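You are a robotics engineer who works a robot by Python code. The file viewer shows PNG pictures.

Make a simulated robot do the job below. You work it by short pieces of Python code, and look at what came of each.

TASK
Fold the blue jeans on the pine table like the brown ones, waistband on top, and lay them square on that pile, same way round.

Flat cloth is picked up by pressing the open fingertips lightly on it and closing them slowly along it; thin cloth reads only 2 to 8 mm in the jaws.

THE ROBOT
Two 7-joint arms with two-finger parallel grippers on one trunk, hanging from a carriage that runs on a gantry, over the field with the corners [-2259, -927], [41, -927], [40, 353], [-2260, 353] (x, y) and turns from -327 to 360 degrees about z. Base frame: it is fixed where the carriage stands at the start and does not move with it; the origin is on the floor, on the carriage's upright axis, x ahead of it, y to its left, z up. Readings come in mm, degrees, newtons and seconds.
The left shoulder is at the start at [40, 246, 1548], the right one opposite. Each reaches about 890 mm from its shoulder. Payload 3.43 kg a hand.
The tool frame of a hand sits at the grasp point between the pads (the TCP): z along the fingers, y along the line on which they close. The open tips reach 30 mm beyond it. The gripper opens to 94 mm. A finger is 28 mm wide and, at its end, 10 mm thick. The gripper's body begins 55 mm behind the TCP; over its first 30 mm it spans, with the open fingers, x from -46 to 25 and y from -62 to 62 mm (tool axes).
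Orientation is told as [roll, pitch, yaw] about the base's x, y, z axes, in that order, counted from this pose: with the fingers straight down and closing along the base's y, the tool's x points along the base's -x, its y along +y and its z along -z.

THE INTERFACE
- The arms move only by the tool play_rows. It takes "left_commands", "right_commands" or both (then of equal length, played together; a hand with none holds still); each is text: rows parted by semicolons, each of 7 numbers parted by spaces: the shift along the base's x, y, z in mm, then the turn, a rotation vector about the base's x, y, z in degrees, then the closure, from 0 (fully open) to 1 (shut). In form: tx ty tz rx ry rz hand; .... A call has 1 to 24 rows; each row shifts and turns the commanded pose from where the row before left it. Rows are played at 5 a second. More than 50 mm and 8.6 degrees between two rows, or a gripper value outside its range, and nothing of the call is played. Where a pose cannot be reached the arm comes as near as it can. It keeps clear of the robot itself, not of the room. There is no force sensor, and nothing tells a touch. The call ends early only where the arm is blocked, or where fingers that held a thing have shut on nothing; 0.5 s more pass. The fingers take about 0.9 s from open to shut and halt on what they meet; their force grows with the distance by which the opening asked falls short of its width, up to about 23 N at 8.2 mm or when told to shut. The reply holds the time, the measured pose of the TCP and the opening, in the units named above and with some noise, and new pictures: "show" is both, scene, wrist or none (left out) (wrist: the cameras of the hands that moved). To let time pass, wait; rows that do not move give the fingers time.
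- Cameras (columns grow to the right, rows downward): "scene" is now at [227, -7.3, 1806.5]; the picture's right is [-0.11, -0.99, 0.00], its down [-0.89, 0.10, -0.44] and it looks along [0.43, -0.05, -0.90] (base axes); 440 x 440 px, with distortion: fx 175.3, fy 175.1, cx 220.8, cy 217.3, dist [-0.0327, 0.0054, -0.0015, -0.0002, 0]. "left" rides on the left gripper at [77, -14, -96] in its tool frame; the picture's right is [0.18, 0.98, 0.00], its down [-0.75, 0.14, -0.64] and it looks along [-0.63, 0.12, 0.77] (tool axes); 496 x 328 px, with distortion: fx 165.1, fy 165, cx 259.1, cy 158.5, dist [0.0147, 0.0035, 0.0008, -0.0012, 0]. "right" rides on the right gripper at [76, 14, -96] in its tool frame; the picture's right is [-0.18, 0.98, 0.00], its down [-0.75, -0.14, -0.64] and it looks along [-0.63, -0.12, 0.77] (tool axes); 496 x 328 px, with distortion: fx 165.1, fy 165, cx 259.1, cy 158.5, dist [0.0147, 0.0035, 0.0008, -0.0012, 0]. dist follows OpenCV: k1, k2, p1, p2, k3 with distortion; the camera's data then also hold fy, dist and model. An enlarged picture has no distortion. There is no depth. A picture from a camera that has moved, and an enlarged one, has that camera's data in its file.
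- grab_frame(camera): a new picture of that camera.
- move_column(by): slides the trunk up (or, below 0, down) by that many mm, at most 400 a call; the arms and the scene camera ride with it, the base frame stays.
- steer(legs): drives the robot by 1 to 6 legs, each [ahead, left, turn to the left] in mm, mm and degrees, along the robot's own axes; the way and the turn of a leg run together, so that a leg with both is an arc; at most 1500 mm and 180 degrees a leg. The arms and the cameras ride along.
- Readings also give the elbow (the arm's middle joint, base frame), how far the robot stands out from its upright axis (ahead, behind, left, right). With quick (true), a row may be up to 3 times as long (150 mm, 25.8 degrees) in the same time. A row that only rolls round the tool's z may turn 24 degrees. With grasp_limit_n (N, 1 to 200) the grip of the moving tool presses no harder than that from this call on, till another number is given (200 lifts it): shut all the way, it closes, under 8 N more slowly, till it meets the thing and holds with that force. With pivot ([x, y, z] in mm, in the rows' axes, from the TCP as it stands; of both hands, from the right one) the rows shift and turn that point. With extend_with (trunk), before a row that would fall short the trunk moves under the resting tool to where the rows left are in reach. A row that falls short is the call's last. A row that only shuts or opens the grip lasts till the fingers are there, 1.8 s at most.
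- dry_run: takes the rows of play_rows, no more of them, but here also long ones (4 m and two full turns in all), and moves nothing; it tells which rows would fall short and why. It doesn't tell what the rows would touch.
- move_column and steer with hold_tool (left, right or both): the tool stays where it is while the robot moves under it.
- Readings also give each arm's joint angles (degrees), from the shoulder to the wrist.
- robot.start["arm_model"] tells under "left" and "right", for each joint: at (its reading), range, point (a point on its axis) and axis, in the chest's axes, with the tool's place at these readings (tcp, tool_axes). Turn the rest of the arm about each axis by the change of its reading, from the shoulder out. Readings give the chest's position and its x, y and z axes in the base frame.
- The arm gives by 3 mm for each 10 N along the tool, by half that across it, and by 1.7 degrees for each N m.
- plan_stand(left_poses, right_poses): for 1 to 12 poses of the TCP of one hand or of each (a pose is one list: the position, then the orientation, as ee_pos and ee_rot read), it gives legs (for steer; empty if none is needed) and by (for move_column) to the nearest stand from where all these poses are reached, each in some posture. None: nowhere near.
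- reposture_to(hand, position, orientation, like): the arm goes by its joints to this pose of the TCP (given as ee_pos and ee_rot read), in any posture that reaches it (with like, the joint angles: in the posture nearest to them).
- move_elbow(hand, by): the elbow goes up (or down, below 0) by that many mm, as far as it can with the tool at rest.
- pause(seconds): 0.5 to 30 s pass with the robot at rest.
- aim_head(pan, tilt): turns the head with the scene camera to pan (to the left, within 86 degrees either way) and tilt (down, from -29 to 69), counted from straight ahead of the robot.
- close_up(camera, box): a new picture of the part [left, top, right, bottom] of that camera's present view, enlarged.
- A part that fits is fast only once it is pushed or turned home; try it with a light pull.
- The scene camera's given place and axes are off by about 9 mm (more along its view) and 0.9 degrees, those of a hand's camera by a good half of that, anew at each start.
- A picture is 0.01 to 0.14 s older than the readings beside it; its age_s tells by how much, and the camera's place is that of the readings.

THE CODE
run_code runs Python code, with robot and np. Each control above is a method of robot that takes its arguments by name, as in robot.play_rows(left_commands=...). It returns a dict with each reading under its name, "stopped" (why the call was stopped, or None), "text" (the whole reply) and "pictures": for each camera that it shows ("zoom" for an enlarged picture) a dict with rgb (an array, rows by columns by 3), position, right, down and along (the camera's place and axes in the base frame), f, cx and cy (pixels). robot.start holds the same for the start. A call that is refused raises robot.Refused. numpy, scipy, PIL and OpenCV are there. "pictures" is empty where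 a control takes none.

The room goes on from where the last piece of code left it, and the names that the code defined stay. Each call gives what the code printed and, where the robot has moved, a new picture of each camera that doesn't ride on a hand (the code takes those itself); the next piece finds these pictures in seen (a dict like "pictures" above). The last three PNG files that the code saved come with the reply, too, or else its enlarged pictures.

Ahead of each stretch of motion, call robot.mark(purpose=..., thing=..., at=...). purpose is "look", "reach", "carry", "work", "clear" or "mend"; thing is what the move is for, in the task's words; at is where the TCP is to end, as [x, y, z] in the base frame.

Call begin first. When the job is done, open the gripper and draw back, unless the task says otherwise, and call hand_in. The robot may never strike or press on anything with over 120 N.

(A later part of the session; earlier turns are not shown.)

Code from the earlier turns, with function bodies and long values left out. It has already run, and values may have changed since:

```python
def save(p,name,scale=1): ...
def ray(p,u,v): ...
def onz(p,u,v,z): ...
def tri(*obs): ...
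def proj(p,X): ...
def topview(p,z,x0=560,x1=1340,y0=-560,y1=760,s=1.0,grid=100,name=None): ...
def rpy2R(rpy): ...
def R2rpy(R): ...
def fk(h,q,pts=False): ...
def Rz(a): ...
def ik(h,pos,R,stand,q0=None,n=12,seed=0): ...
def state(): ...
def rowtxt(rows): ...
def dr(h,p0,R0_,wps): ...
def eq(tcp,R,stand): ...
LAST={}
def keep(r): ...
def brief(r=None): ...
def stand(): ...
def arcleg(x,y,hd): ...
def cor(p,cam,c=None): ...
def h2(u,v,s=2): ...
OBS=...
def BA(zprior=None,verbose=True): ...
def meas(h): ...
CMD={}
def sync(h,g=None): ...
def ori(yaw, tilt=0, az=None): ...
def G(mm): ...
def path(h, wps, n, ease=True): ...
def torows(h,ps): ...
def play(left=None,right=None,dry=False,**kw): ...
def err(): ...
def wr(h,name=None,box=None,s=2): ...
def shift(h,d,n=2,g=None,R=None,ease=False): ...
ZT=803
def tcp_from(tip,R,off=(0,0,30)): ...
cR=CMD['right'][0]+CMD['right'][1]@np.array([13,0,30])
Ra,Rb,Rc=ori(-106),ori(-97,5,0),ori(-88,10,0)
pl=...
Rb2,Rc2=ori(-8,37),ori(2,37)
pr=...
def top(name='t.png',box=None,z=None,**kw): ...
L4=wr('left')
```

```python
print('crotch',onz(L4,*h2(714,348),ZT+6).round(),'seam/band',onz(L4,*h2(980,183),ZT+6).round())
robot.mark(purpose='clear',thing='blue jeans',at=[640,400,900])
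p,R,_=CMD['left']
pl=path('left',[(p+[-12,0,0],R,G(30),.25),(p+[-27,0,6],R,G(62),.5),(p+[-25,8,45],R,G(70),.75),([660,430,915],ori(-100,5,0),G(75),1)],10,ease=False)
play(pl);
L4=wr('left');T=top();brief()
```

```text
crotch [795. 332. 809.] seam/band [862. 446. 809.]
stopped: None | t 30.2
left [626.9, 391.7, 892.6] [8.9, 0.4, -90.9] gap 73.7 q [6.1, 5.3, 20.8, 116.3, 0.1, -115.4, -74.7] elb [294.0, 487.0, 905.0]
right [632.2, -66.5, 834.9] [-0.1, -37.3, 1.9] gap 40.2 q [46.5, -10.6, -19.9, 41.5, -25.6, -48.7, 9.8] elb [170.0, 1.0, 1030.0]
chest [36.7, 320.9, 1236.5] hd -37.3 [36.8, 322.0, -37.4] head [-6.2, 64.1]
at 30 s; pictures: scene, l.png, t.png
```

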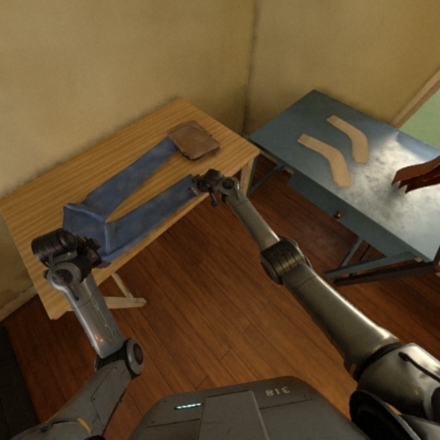

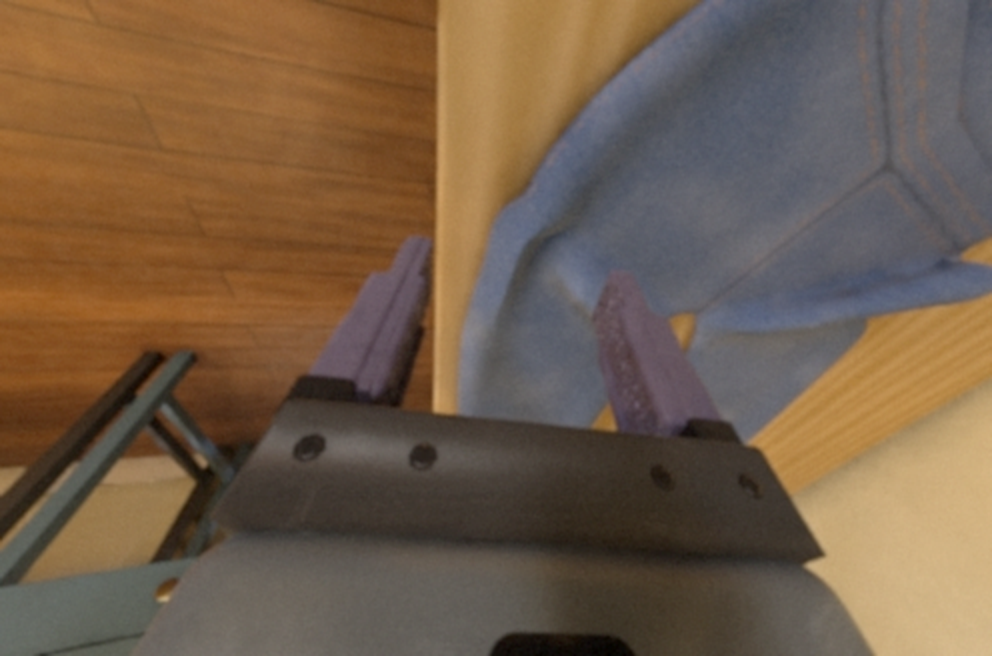

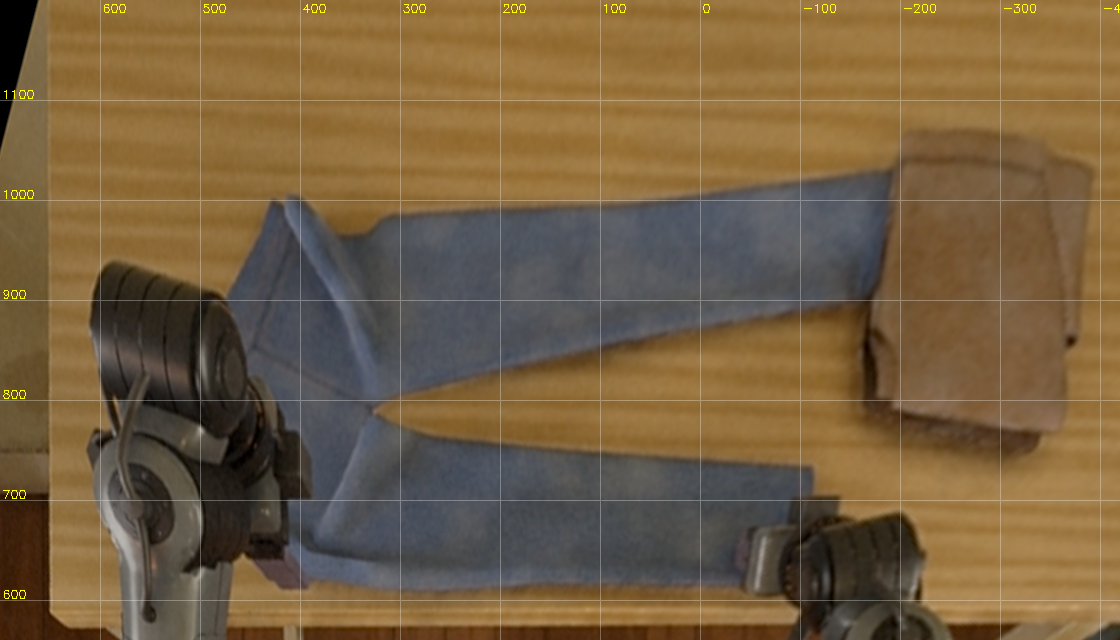

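```python
sync('left',G(73))
_play=play
def play(left=None,right=None,dry=False,**kw):
    r=_play(left,right,dry,**kw)
    if not dry:
        for h,ps in(('left',left),('right',right)):
            if ps is not None and np.linalg.norm(meas(h)[0]-CMD[h][0])>9:
                print('FELL SHORT',h,[l for l in r['text'].split('\n') if 'short' in l or 'row' in l]);sync(h)
    return r
robot.mark(purpose='reach',thing='waistband of the blue jeans',at=[866,454,832])
Rw=ori(-120.4)
pl=path('left',[([760,430,900],ori(-110,4,0),G(73)),([858,452,880],Rw,G(73)),([866,454,850],Rw,G(73))],12)
play(pl,dry=True);play(pl);err()
L5=wr('left');T=top()
```

```text
left max step 32.1 4.0
left hand would fall short: row 2 (row 2: joint 6 at its end (1 is at the shoulder); short by 11.0 mm and 1.0 degrees; another posture of the arm reaches the last pose; with extend_with the robot looks for a place from which the rows are in reach)
FELL SHORT left ['left hand out of reach, approached as far as the arm can: row 2 (row 2: joint 6 at its end (1 is at the shoulder); short by 11.0 mm and 1.0 degrees)']
left meas-cmd [0. 0. 0.] [0. 0. 0.] gap 73.7
right meas-cmd [-0.3 -0.2  0.9] [-0.1 -0.2 -0.2] gap 40.2
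at 31 s; pictures: scene, l.png, t.png
```

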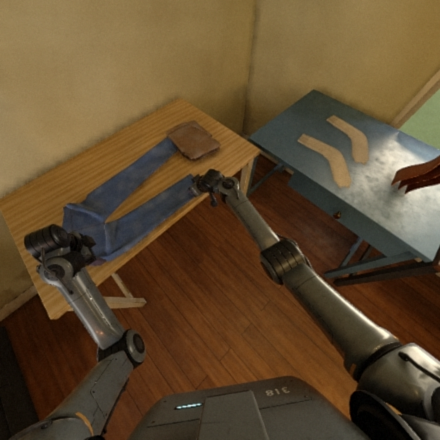

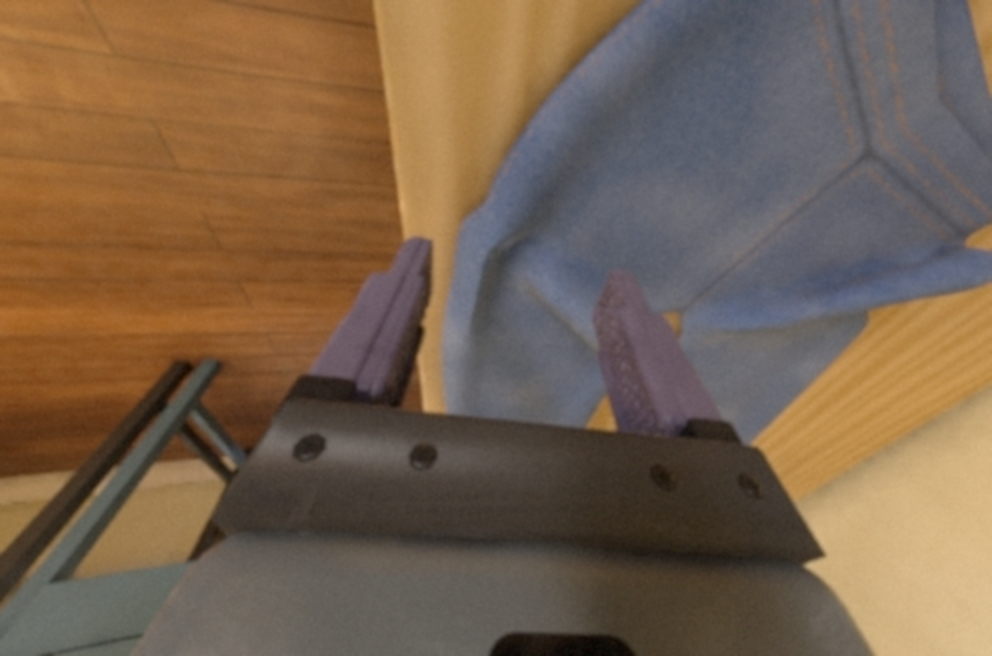

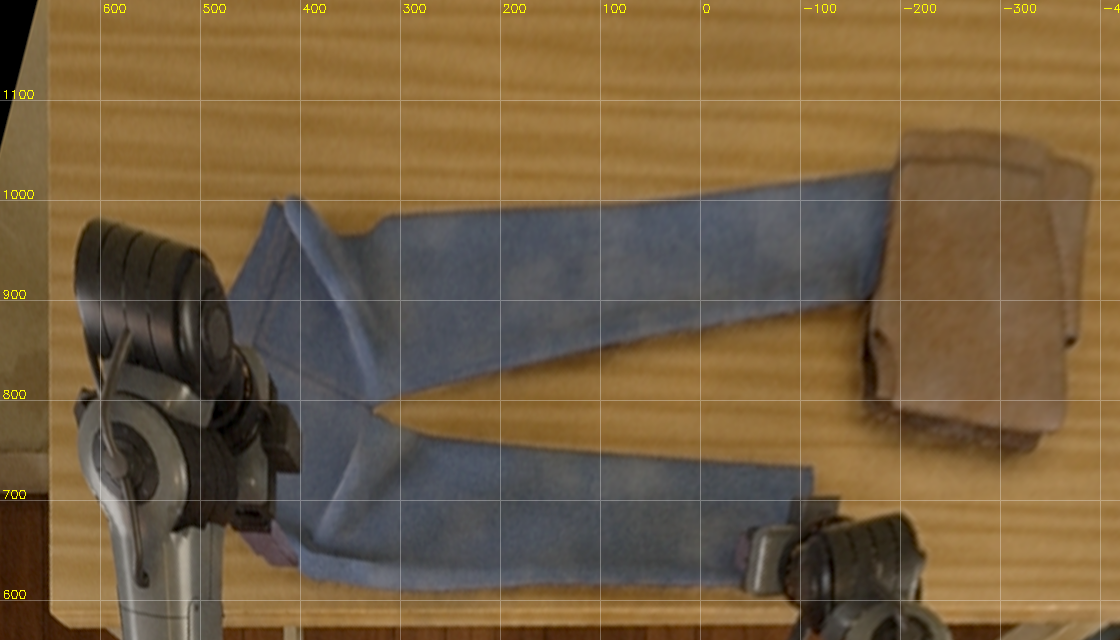

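```python
def check(left=None,right=None):
    D={h:ps for h,ps in(('left',left),('right',right)) if ps is not None}
    n=len(next(iter(D.values())));ok=True
    for h,ps in D.items():
        a=np.array(torows(h,ps));ms,mr=np.linalg.norm(a[:,:3],axis=1).max(),np.linalg.norm(a[:,3:6],axis=1).max()
        if ms>50 or mr>8.6: print(h,'step too big',ms,mr);ok=False
    idx=sorted(set(np.linspace(0,n-1,min(n,24)).round().astype(int)))
    t=robot.dry_run(**{h+'_commands':rowtxt(torows(h,[D[h][i] for i in idx])) for h in D})['text']
    if 'every row is in reach' not in t: print(t);ok=False
    return ok
def go(left=None,right=None,**kw):
    if not check(left,right): raise RuntimeError('not played')
    return play(left,right,**kw)
brief()
p,R,_=CMD['left']
pl=path('left',[([720,415,892],ori(-102,12,0),G(73)),([800,438,888],ori(-112,6,0),G(73)),([858,452,875],Rw,G(73)),([866,454,850],Rw,G(73))],12)
go(pl);err()
L5=wr('left')
```

```text
stopped: None | t 31.0
left [647.9, 398.9, 893.4] [8.2, 0.4, -94.2] gap 73.7 q [10.1, 4.0, 25.3, 112.3, -5.2, -115.2, -78.0] elb [309.0, 469.0, 910.0]
right [632.0, -66.5, 834.9] [-0.1, -37.2, 1.9] gap 40.2 q [46.5, -10.6, -19.9, 41.4, -25.5, -48.6, 9.8] elb [170.0, 1.0, 1031.0]
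chest [36.6, 320.9, 1237.1] hd -37.3 [36.8, 322.0, -37.4] head [-6.2, 64.1]
left meas-cmd [-0.4  0.   0.4] [0.1 0.1 0.1] gap 73.7
right meas-cmd [-0.2 -0.2  0.9] [-0.1 -0.2 -0.2] gap 40.2
at 34 s; pictures: scene, l.png
```

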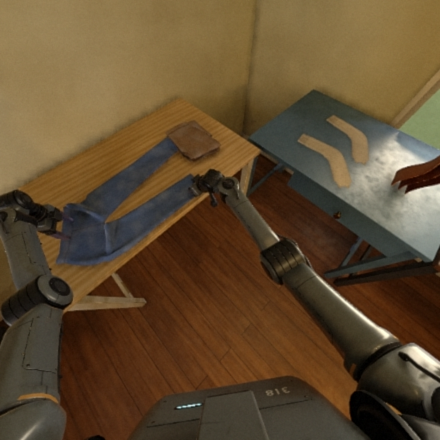

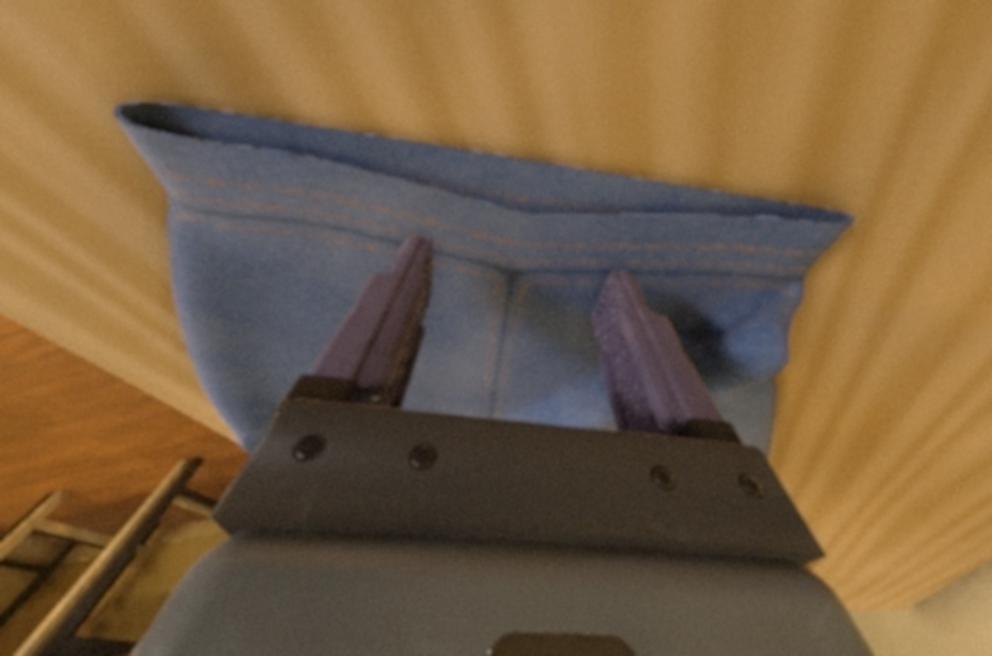

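```python
for nm,uv in(('near',(118,110)),('far',(852,216)),('seam',(513,272))): print(nm,onz(L5,*h2(*uv),ZT+8).round())
c0=np.array([869,460.]);hip=np.array([645,385.])
pl=path('left',[([c0[0],c0[1],838],Rw,G(73),.6),([c0[0],c0[1],831.3],Rw,G(73),1)],4,ease=False)
go(pl);err()
robot.mark(purpose='work',thing='waistband of the blue jeans',at=[800,570,831])
w=[]
for k in range(1,5):
    a=30.4*k/4;q=hip+Rz(a)[:2,:2]@(c0-hip)+np.array([2,8])*k/4
    w.append(([q[0],q[1],831.3],ori(-120.4+a),G(73)))
print(w[-1][0])
go(path('left',w,13));err()
L5=wr('left');T=top();R5=wr('right')
```

```text
near [762. 553. 811.]
far [1003.  428.  811.]
seam [863. 450. 811.]
left meas-cmd [ 0.9 -0.1  2.9] [ 0.  -0.1  0.1] gap 70.2
right meas-cmd [-0.1 -0.2  0.9] [-0.1 -0.2 -0.2] gap 40.2
[np.float64(802.2505295933383), np.float64(571.040088353685), 831.3]
left meas-cmd [ 2.  -1.7  2.9] [-0.1 -0.2 -0.4] gap 72.5
right meas-cmd [ 0.3 -0.4  1. ] [-0.1 -0.2 -0.2] gap 40.2
at 38 s; pictures: scene, l.png, t.png, r.png
```

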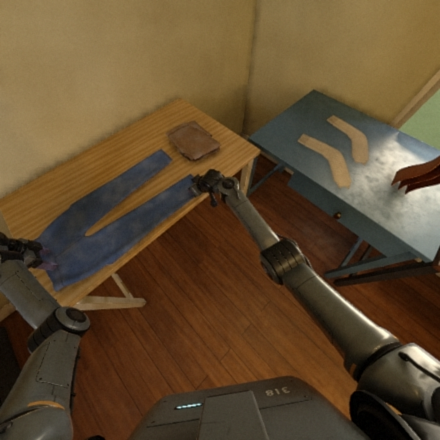

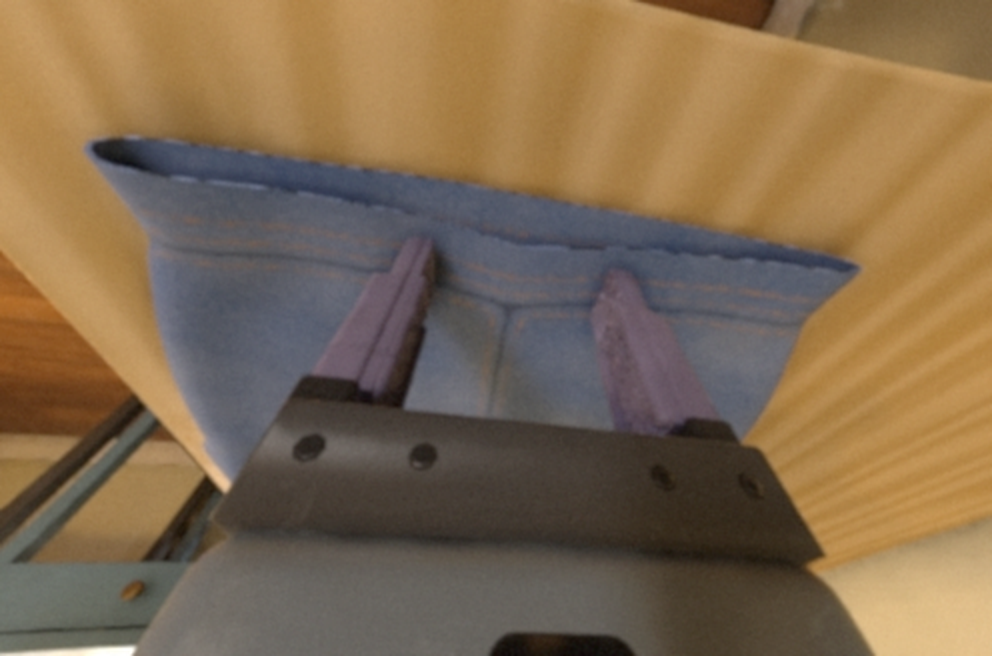

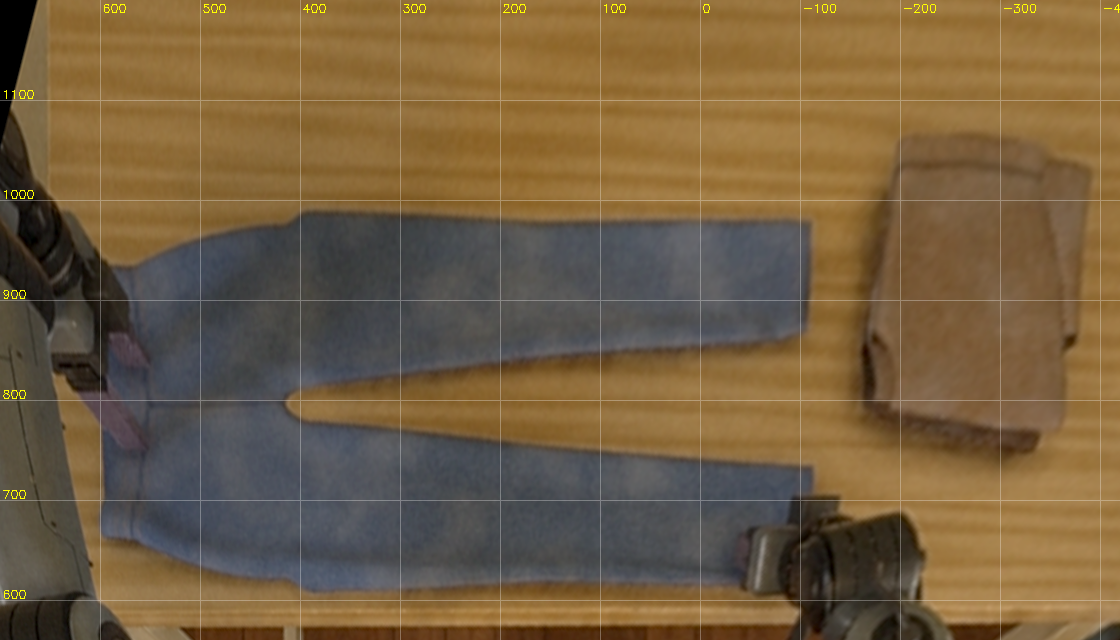

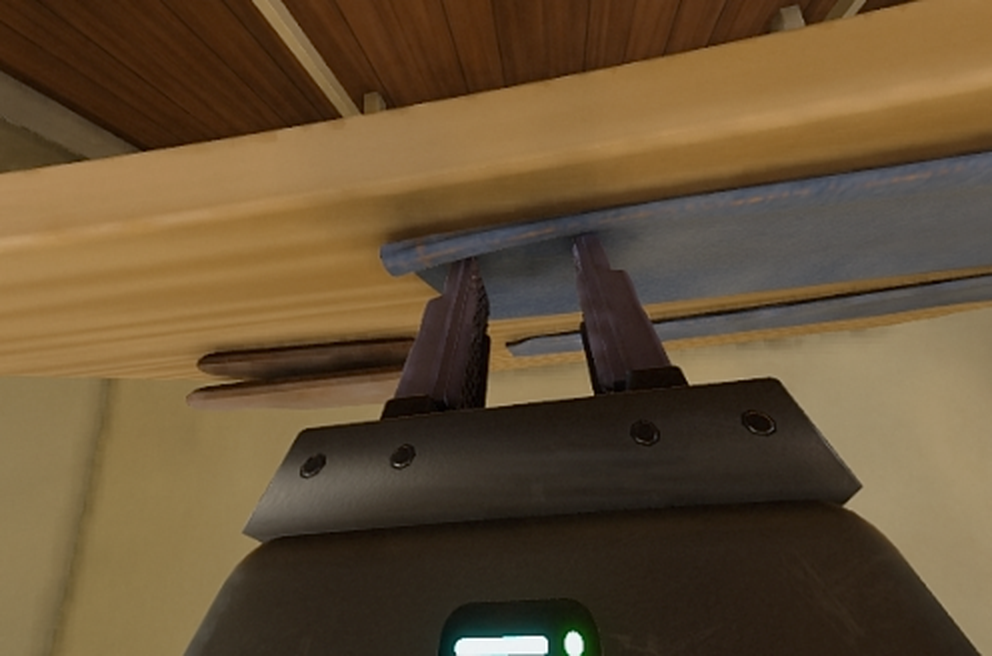

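```python
for nm,uv in(('near',(87,148)),('far',(860,267)),('seam',(507,310))): print(nm,onz(L5,*h2(*uv),ZT+8).round())
Rp=ori(-30,22)
def tipat(x,y,R,press=1.5,z=None):
    # TCP so that the middle of the tip edge is over x,y and its lowest corner presses on height z
    z=ZT if z is None else z
    return tcp_from([x,y,z+13*abs(R[2,0])-press],R)
PL=tipat(919,579,Rp);print(PL)
robot.mark(purpose='reach',thing='far waist corner of the blue jeans',at=PL.round().tolist())
p,R,_=CMD['left']
pl=path('left',[(p+[2,0,22],ori(-86),G(70),.2),([860,578,872],ori(-55,12,-30),G(60),.62),(PL+[0,0,24],Rp,G(54),1)],13)
go(pl);err()
L6=wr('left')
```

```text
near [666. 596. 811.]
far [940. 601. 811.]
seam [803. 554. 811.]
[909.26743521 584.6190989  834.18540135]
left meas-cmd [-0.3  0.2 -0.2] [-0.   0.1  0.1] gap 53.8
right meas-cmd [-0.1 -0.1  0.9] [-0.1 -0.3 -0.2] gap 40.2
at 42 s; pictures: scene, l.png
```

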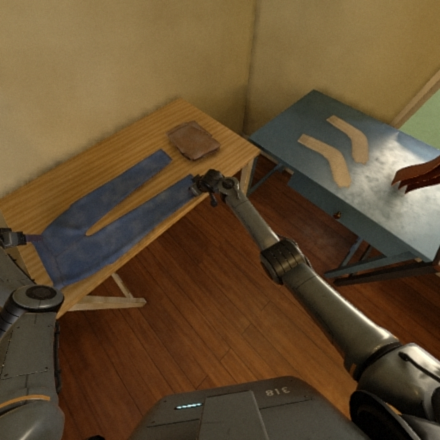

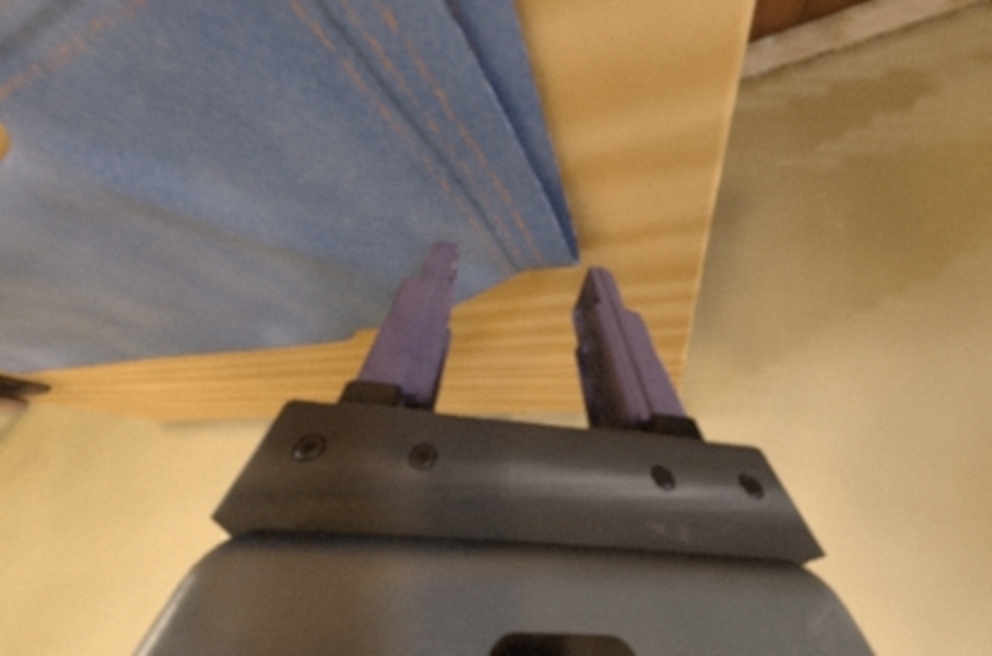

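```python
print(tri((L5,*h2(860,267)),(L6,*h2(579,263))))
for z in (806,810,814): print(onz(L6,*h2(579,263),z).round(),onz(L6,*h2(524,271),z).round(),onz(L6,*h2(515,3),z).round())
for s in(-1,1):
    print(s,(CMD['left'][0]+Rp@np.array([13,27*s,30])).round(),proj(L6,CMD['left'][0]+Rp@np.array([13,27*s,30]))*2, proj(L6,PL+Rp@np.array([13,27*s,30]))*2)
```

```text
(array([923.1, 606. , 824.8]), [0.4, 0.4])
[947. 602. 806.] [946. 572. 806.] [841. 606. 806.]
[942. 603. 810.] [941. 574. 810.] [840. 607. 810.]
[937. 604. 814.] [936. 576. 814.] [839. 608. 814.]
-1 [895. 562. 826.] [455.3194192 239.0653585] [463.86661928 197.2411553 ]
1 [922. 608. 826.] [583.42754548 260.5643916 ] [582.01285789 218.9698351 ]
at 42 s; pictures: none, as the robot has not moved
```

```python
PL=tipat(923,585,Rp,press=1.2)
go(path('left',[(PL+[0,0,8],Rp,G(54),.6),(PL,Rp,G(54),1)],4,ease=False));err()
def close(hs=('left',),n=6,dz=-0.6,g=1.0,**kw):
    D={}
    for h in hs:
        p,R,g0=CMD[h];D[h]=[(p+[0,0,dz*min(1,(i+1)/n)],R,g0+(g-g0)*min(1,(i+1)/n)) for i in range(n+1)]
    t=LAST['clock'];play(**D,**kw);print('took',round(LAST['clock']-t,1));err()
close()
L6=wr('left')
```

```text
left meas-cmd [-0.6  0.4  1.7] [-0.1  0.2  0. ] gap 53.8
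right meas-cmd [ 0.1 -0.1  0.9] [-0.1 -0.3 -0.2] gap 40.2
took 7.6
left meas-cmd [0.3 0.5 2.5] [-0.2 -0.3 -0.2] gap 8.2
right meas-cmd [ 0.2 -0.   0.9] [-0.1 -0.2 -0.2] gap 40.2
at 51 s; pictures: scene, l.png
```

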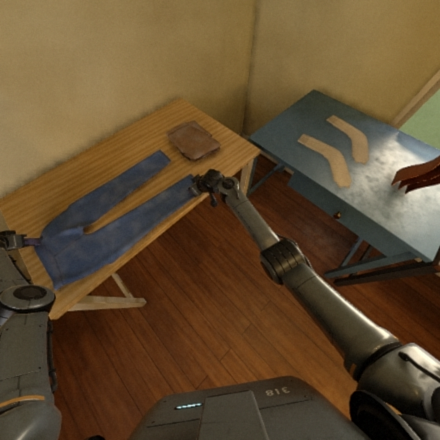

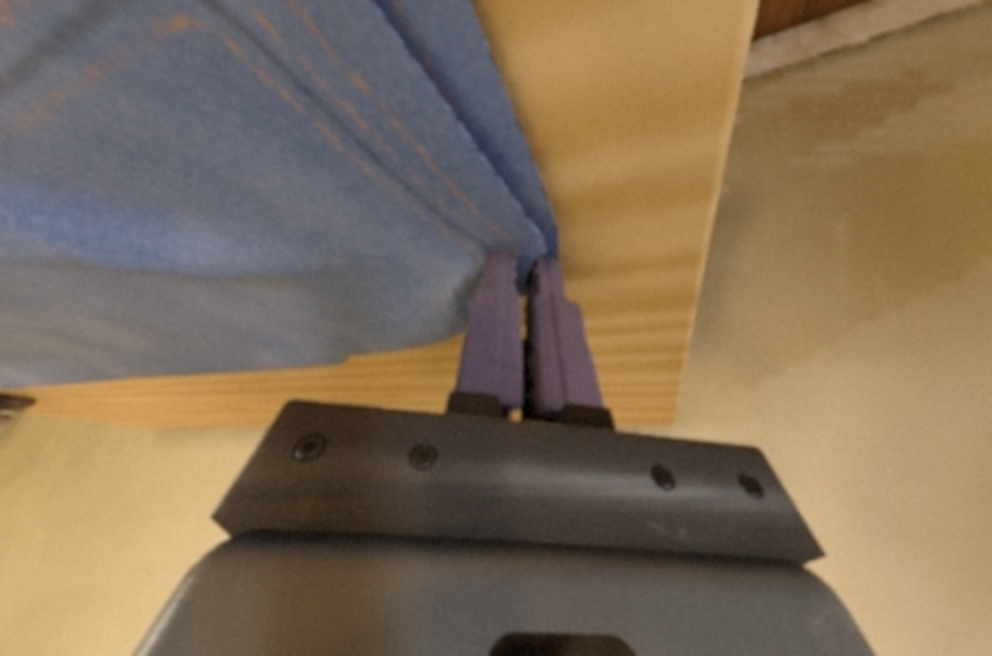

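```python
robot.mark(purpose='work',thing='far leg of the blue jeans',at=[735,578,915])
w=[]
for a,r_,yaw,tl,az in((20,116,-38,22,-25),(50,106,-58,20,-15),(85,100,-84,22,-5),(120,98,-110,26,0)):
    R=ori(yaw,tl,az);tip=[803+r_*np.cos(np.radians(a)),580 if a<30 else 577,807+r_*np.sin(np.radians(a))]
    w.append((tcp_from(tip,R),R,1))
pl=path('left',w,16)
p,R,g=CMD['right']
pr=path('right',[(p,R,g,.5),(p+[0,0,25],R,G(44),.75),(p+[10,-3,62],R,G(50),1)],16)
go(pl,pr);brief();err()
T=top();L6=wr('left')
```

```text
STOPPED clock: 52.9
left_ee_pos: [874.9, 580.9, 907.1]
left_ee_rot: [11.5, -17.2, -53.1]
left_finger_gap: 0.0
left_joint angles: [36.7, 24.7, 45.4, 65.2, 8.4, -89.8, -73.6]
left_elbow: [471.0, 503.0, 1011.0]
right_ee_pos: [632.3, -66.4, 835.3]
right_ee_rot: [-0.1, -37.1, 1.9]
right_finger_gap: 40.2
right_joint angles: [46.7, -10.7, -19.8, 41.2, -25.6, -48.7, 9.8]
right_elbow: [171.0, 1.0, 1032.0]
left joints allow a turn about the tool's z of: [200.0, -360.0]
right joints allow a turn about the tool's z of: [50.0, -300.0]
trunk travel left (down, up): [-470.0, 311.0]
robot x, y, heading: [36.8, 322.0, -37.4]
stands out: [750.0, 90.0, 760.0, 310.0]
chest position: [36.5, 321.1, 1237.0]
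chest axes: [[0.7952, -0.6064, 0.0001], [0.6064, 0.7952, 0.0001], [-0.0002, 0.0, 1.0]]
head pan, tilt: [-6.2, 64.1]
stopped in row 6 (left hand): the held thing left the tool; the commanded pose is now the measured one
stopped: stopped in row 6 (left hand): the held thing left the tool; the commanded pose is now the measured one | t 52.9
left [874.9, 580.9, 907.1] [11.5, -17.2, -53.1] gap 0.0 q [36.7, 24.7, 45.4, 65.2, 8.4, -89.8, -73.6] elb [471.0, 503.0, 1011.0]
right [632.3, -66.4, 835.3] [-0.1, -37.1, 1.9] gap 40.2 q [46.7, -10.7, -19.8, 41.2, -25.6, -48.7, 9.8] elb [171.0, 1.0, 1032.0]
chest [36.5, 321.1, 1237.0] hd -37.3 [36.8, 322.0, -37.4] head [-6.2, 64.1]
left meas-cmd [0. 0. 0.] [0. 0. 0.] gap 0.0
right meas-cmd [0. 0. 0.] [0. 0. 0.] gap 40.2
at 53 s; pictures: scene, t.png, l.png
```

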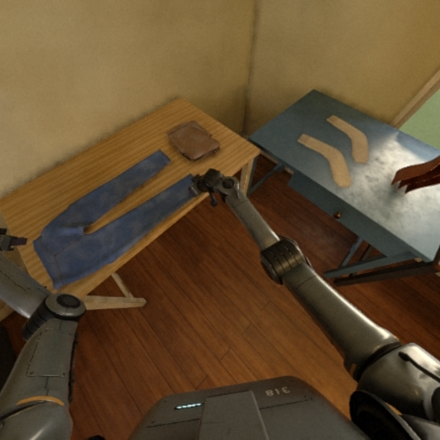

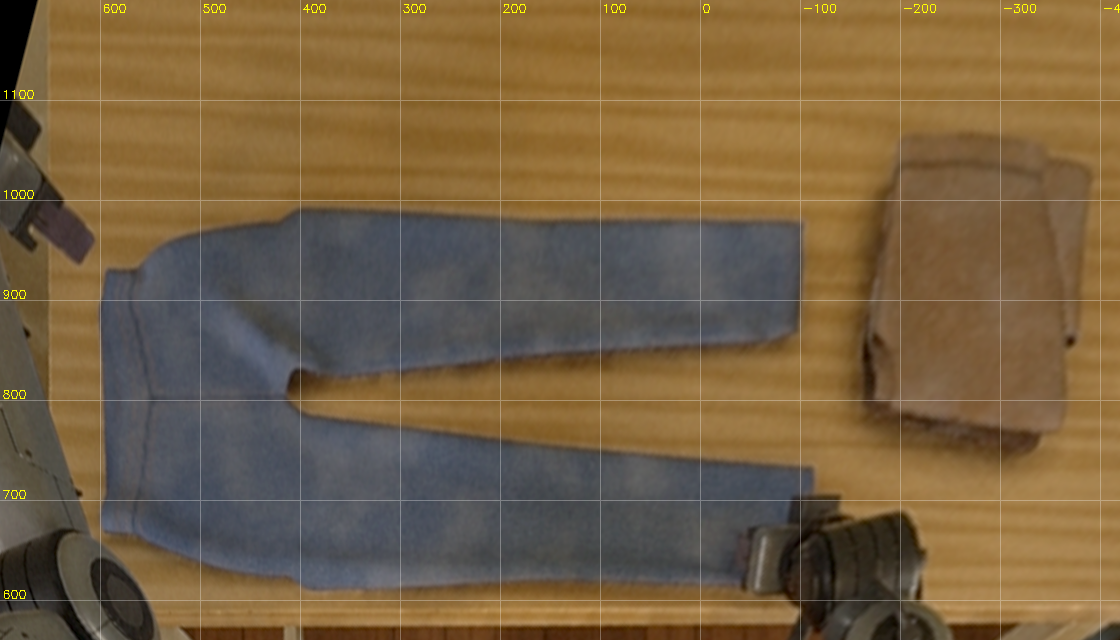

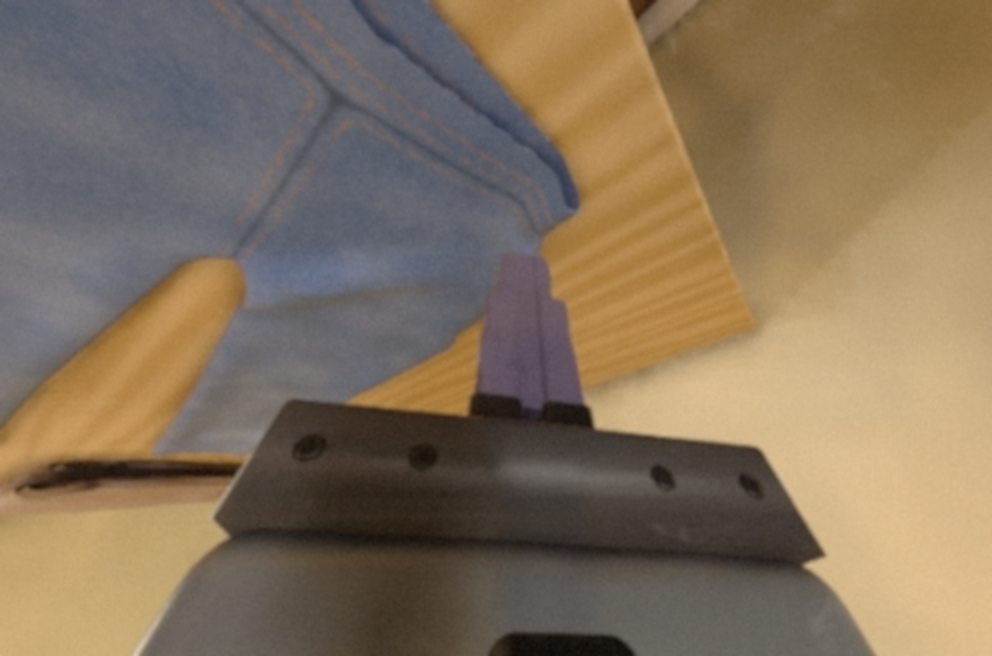

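```python
print(onz(L6,*h2(579,208),811).round(),onz(L6,*h2(337,97),809).round())
robot.mark(purpose='mend',thing='far waist corner of the blue jeans',at=[905,578,834])
brief(robot.move_column(by=-107,hold_tool='both'));sync('left',1.0);sync('right',G(40))
Rp=ori(-45,11)
PL=tipat(911,577,Rp,press=1.2)
pl=path('left',[(PL+[-8,0,50],ori(-48,15),G(50),.55),(PL+[0,0,24],Rp,G(64),1)],8)
p,R,g=CMD['right']
pr=path('right',[(p+[0,0,25],R,G(44),.5),(p+[10,-3,62],R,G(50),1)],8)
go(pl,pr);brief();err()
L6=wr('left')
```

```text
[936. 598. 811.] [810. 554. 809.]
stopped: None | t 55.1
left [875.0, 580.8, 908.1] [11.5, -17.3, -53.1] gap 0.0 q [42.0, 29.4, 39.7, 71.0, 8.3, -102.2, -70.5] elb [495.0, 512.0, 936.0]
right [631.9, -65.9, 835.8] [-0.1, -37.1, 1.9] gap 40.2 q [47.9, -12.2, -13.1, 55.2, -34.7, -64.8, 15.7] elb [177.0, 3.0, 933.0]
chest [36.4, 321.0, 1131.6] hd -37.3 [36.8, 322.0, -37.4] head [-6.2, 64.1]
stopped: None | t 57.9
left [907.0, 579.6, 856.6] [0.3, -10.9, -45.3] gap 64.7 q [54.4, 36.9, 32.3, 39.9, 8.3, -95.5, -63.7] elb [530.0, 527.0, 1001.0]
right [641.8, -69.2, 896.5] [-0.2, -37.3, 1.8] gap 49.9 q [53.2, -14.8, -8.4, 54.9, -37.4, -70.7, 16.5] elb [197.0, 4.0, 961.0]
chest [36.4, 321.0, 1131.6] hd -37.3 [36.8, 322.0, -37.4] head [-6.2, 64.1]
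left meas-cmd [ 0.  -1.4 -1.1] [ 0.3 -0.1 -0.2] gap 64.7
right meas-cmd [-0.1 -0.3 -1.3] [-0.1 -0.2 -0.2] gap 49.9
at 58 s; pictures: scene, l.png
```

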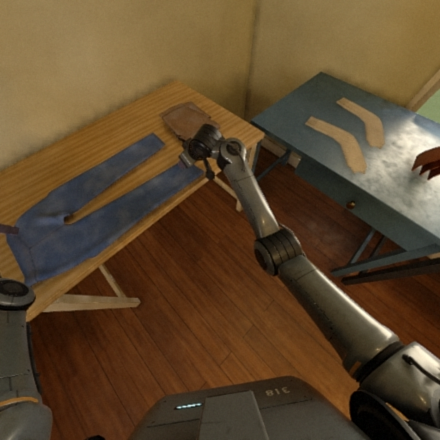

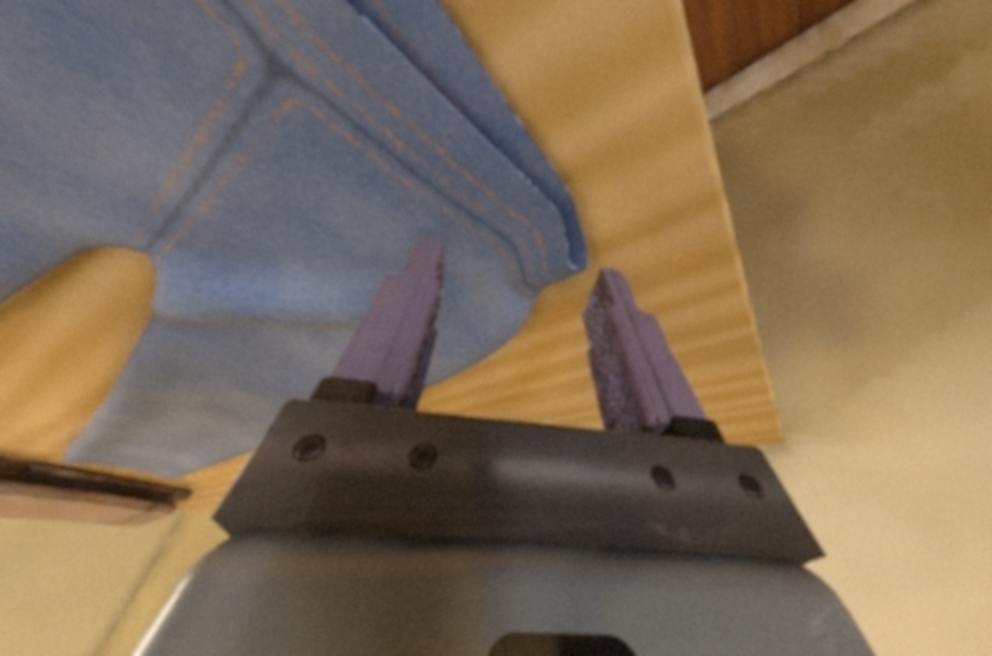

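```python
PL=tipat(914,580,Rp,press=1.2)
go(path('left',[(PL+[0,0,8],Rp,G(64),.6),(PL,Rp,G(64),1)],4,ease=False));err()
L6a=wr('left',name='l0.png',box=[170,70,350,190])
d=np.array([-.707,-.707,0])*19
pl=shift('left',d+[0,0,-.4],n=10,g=1.0);pl+= [pl[-1]]
t=LAST['clock'];play(pl);err();print(LAST['clock']-t)
L6=wr('left',box=[170,70,350,190])
```

```text
left meas-cmd [ 0.5 -0.3  1.3] [ 0.2 -0.1 -0.3] gap 64.7
right meas-cmd [ 0.4 -0.1 -1.1] [ 0.  -0.2 -0.1] gap 49.9
left meas-cmd [2.1 0.7 1.9] [ 0.1 -0.3  0.1] gap 7.8
right meas-cmd [ 0.5  0.2 -1.3] [ 0.  -0.2 -0.1] gap 49.9
2.1999999999999957
at 61 s; pictures: scene, l0.png, l.png
```

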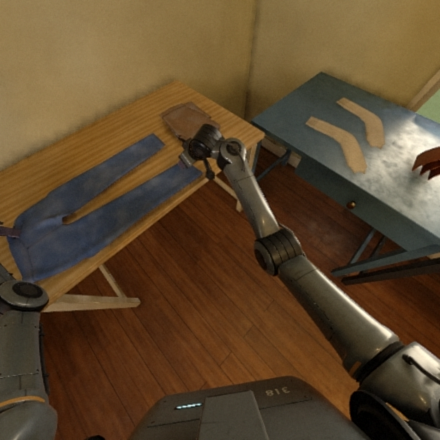

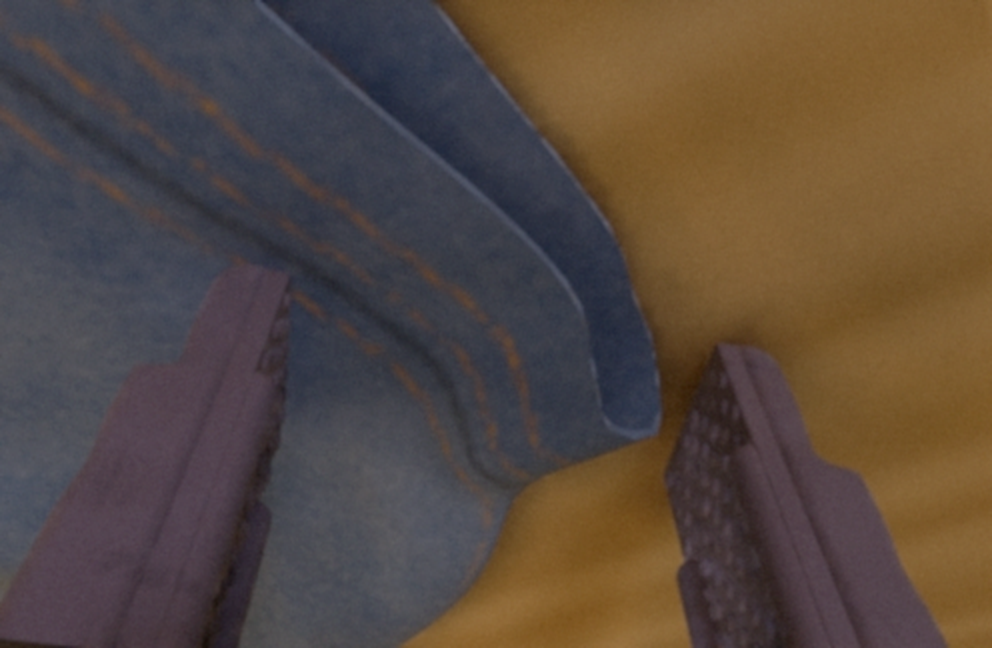

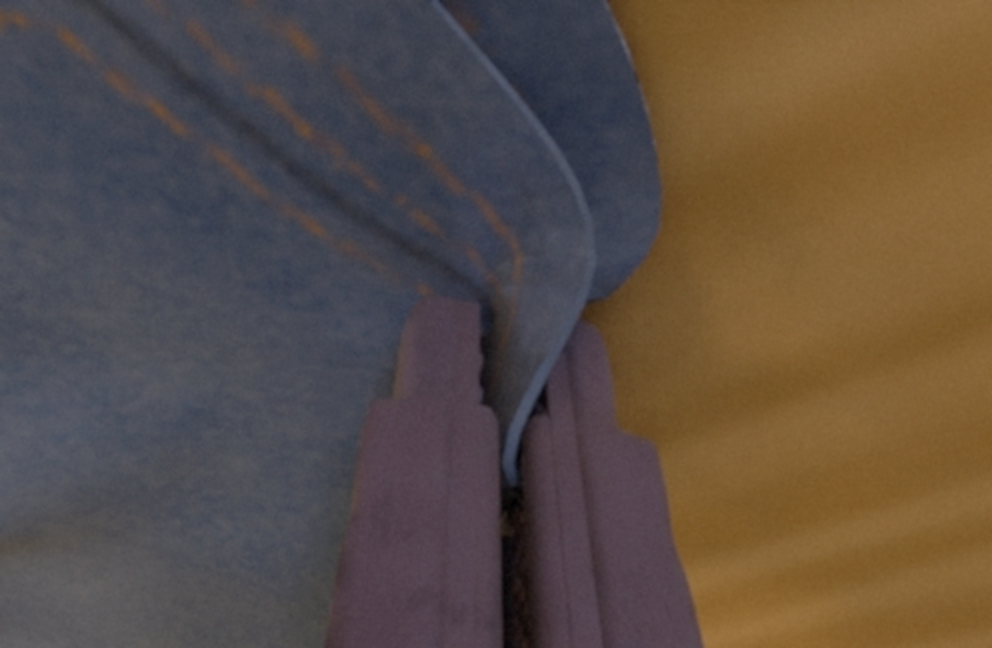

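```python
robot.mark(purpose='work',thing='far leg of the blue jeans',at=[765,560,905])
w=[]
for a,r_,yaw,tl,az,y in((18,94,-50,12,-40,564),(50,86,-66,13,-28,560),(85,80,-85,17,-12,557),(112,78,-102,24,0,556)):
    R=ori(yaw,tl,az);tip=[805+r_*np.cos(np.radians(a)),y,806+r_*np.sin(np.radians(a))]
    w.append((tcp_from(tip,R),R,1))
pl=path('left',w,16)
go(pl);brief();err()
T=top();L6=wr('left')
```

```text
stopped: None | t 65.0
left [764.4, 555.0, 905.2] [23.7, 5.1, -100.8] gap 7.0 q [26.1, 15.6, 46.3, 104.8, -11.5, -110.3, -104.1] elb [413.0, 485.0, 852.0]
right [641.7, -69.2, 896.4] [-0.2, -37.3, 1.8] gap 49.9 q [53.3, -14.8, -8.3, 54.9, -37.4, -70.9, 16.6] elb [197.0, 4.0, 960.0]
chest [36.2, 321.0, 1130.4] hd -37.3 [36.8, 322.0, -37.4] head [-6.2, 64.1]
left meas-cmd [ 0.8 -1.  -0.5] [ 0.2 -0.2  0.2] gap 7.0
right meas-cmd [-0.2 -0.3 -1.4] [-0.1 -0.2 -0.2] gap 49.9
at 66 s; pictures: scene, t.png, l.png
```

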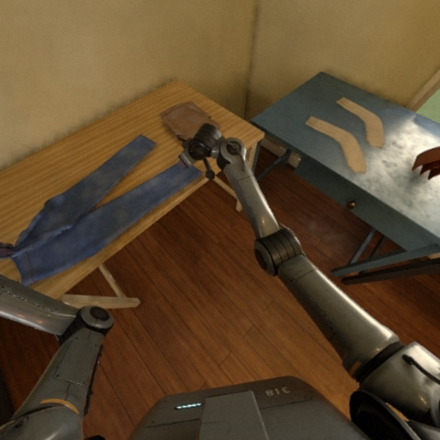

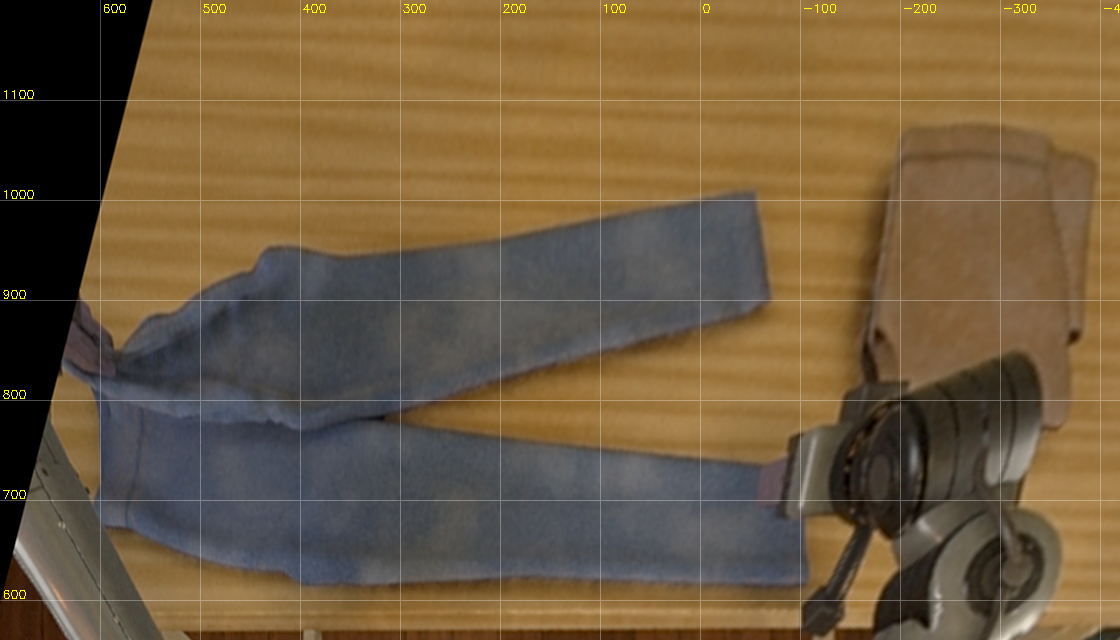

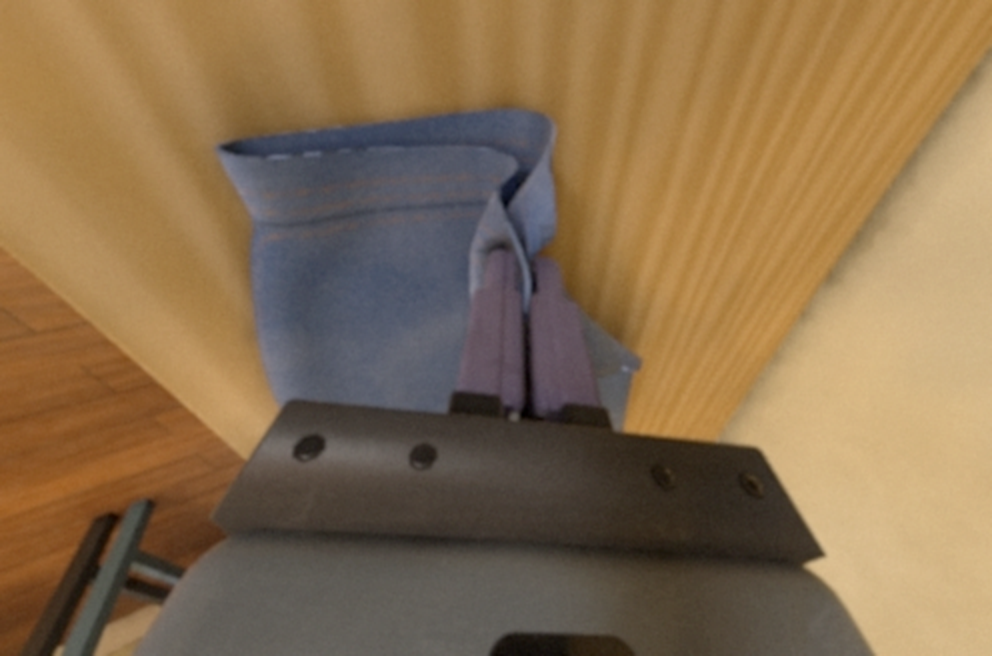

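```python
def eqpath(h,target,newstand,n=8):
    # what the arm would do, in today's chest frame, if the trunk went to newstand under the tool
    s0=np.array(stand());out=[]
    for u in np.linspace(0,1,n+1)[1:]:
        s=s0+(np.array(newstand)-s0)*u;C=Rz(s0[2]-s[2])
        f=lambda p,R:(C@(np.array(p)-[s[0],s[1],s[3]])+[s0[0],s0[1],s0[3]],C@R,CMD[h][2])
        out.append(f(*target))
    return out,f
def dryposes(**D): print(robot.dry_run(**{h+'_commands':rowtxt(torows(h,ps)) for h,ps in D.items()})['text'])
NS=(39,150,34,1130)
RLh=ori(-102,44,10);PLh=tcp_from([752,555,872],RLh)
a,f=eqpath('left',(PLh,RLh),NS)
RRp=ori(20,25);PRp=tipat(987,-37,RRp)
b,f=eqpath('right',(CMD['right'][0],CMD['right'][1]),NS)
dryposes(left=[(PLh,RLh,1)]+a)
dryposes(right=b+[f(PRp+[0,0,40],RRp),f(PRp,RRp)])
print(ik('left',PLh,RLh,NS,q0=LAST['left_joint angles'],n=1),ik('right',PRp,RRp,NS,q0=LAST['right_joint angles'],n=1))
```

```text
left hand would fall short: row 8, 9 (row 8: the arm would meet the other arm; short by 32.0 mm and 3.0 degrees; the last pose is in reach with the trunk moved by -100.0 mm; with extend_with the robot looks for a place from which the rows are in reach)
every row is in reach
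[(0.0, array([  64.,  -20.,   -7.,   31.,   -1.,  -53., -115.]))] [(0.0, array([ 69.,  35.,  20.,  13.,  -9., -63., -18.]))]
at 66 s; pictures: scene
```

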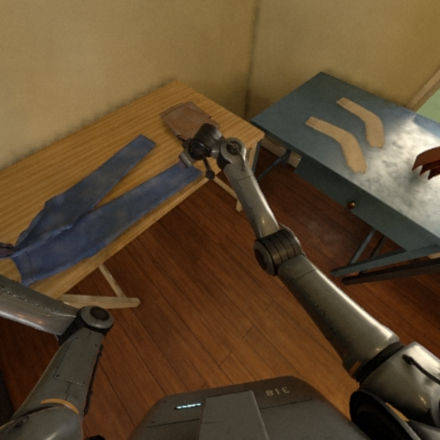

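```python
NS=(39,140,35,1130)
a,f=eqpath('left',(PLh,RLh),NS)
b,f=eqpath('right',(CMD['right'][0],CMD['right'][1]),NS)
dryposes(left=[(PLh,RLh,1)]+a+[a[-1]]*2,right=[tuple(CMD['right'])]+b+[f(PRp+[0,0,40],RRp),f(PRp,RRp)])
print(ik('left',PLh,RLh,NS,q0=LAST['left_joint angles'],n=1),ik('right',PRp,RRp,NS,q0=LAST['right_joint angles'],n=1), arcleg(*NS[:3]))
```

```text
every row is in reach
[(0.0, array([  68.,  -20.,   -5.,   24.,   -2.,  -49., -116.]))] [(0.0, array([ 66.,  36.,  18.,  17., -17., -64.,  -8.]))] [6.927607655346012, -193.5004114480357, 72.32825410384446]
at 66 s; pictures: scene
```

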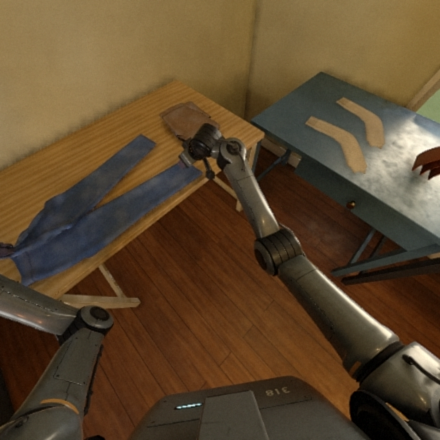

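```python
robot.mark(purpose='reach',thing='far hem of the blue jeans',at=PRp.round().tolist())
go(path('left',[(PLh,RLh,1)],5))
brief(robot.steer(legs=[arcleg(*NS[:3])],hold_tool='both'));err()
L6=wr('left');R6=wr('right')
```

```text
stopped: None | t 75.2
left [730.6, 548.0, 893.1] [41.6, 15.2, -96.1] gap 7.0 q [48.7, 2.1, -10.8, 63.8, -14.9, -67.1, -90.9] elb [255.0, 508.0, 930.0]
right [641.5, -72.6, 896.4] [-0.1, -37.4, 2.2] gap 49.9 q [26.8, -8.9, 38.0, 114.5, -45.8, -99.3, 16.1] elb [274.0, 32.0, 840.0]
chest [13.5, 184.3, 1130.6] hd 14.5 [17.1, 183.3, 14.5] head [-6.2, 64.1]
left meas-cmd [-0.9 -3.4 -0.5] [0.1 0.2 0.2] gap 7.0
right meas-cmd [-0.4 -3.7 -1.4] [ 0.  -0.3  0.3] gap 49.9
at 76 s; pictures: scene, l.png, r.png
```

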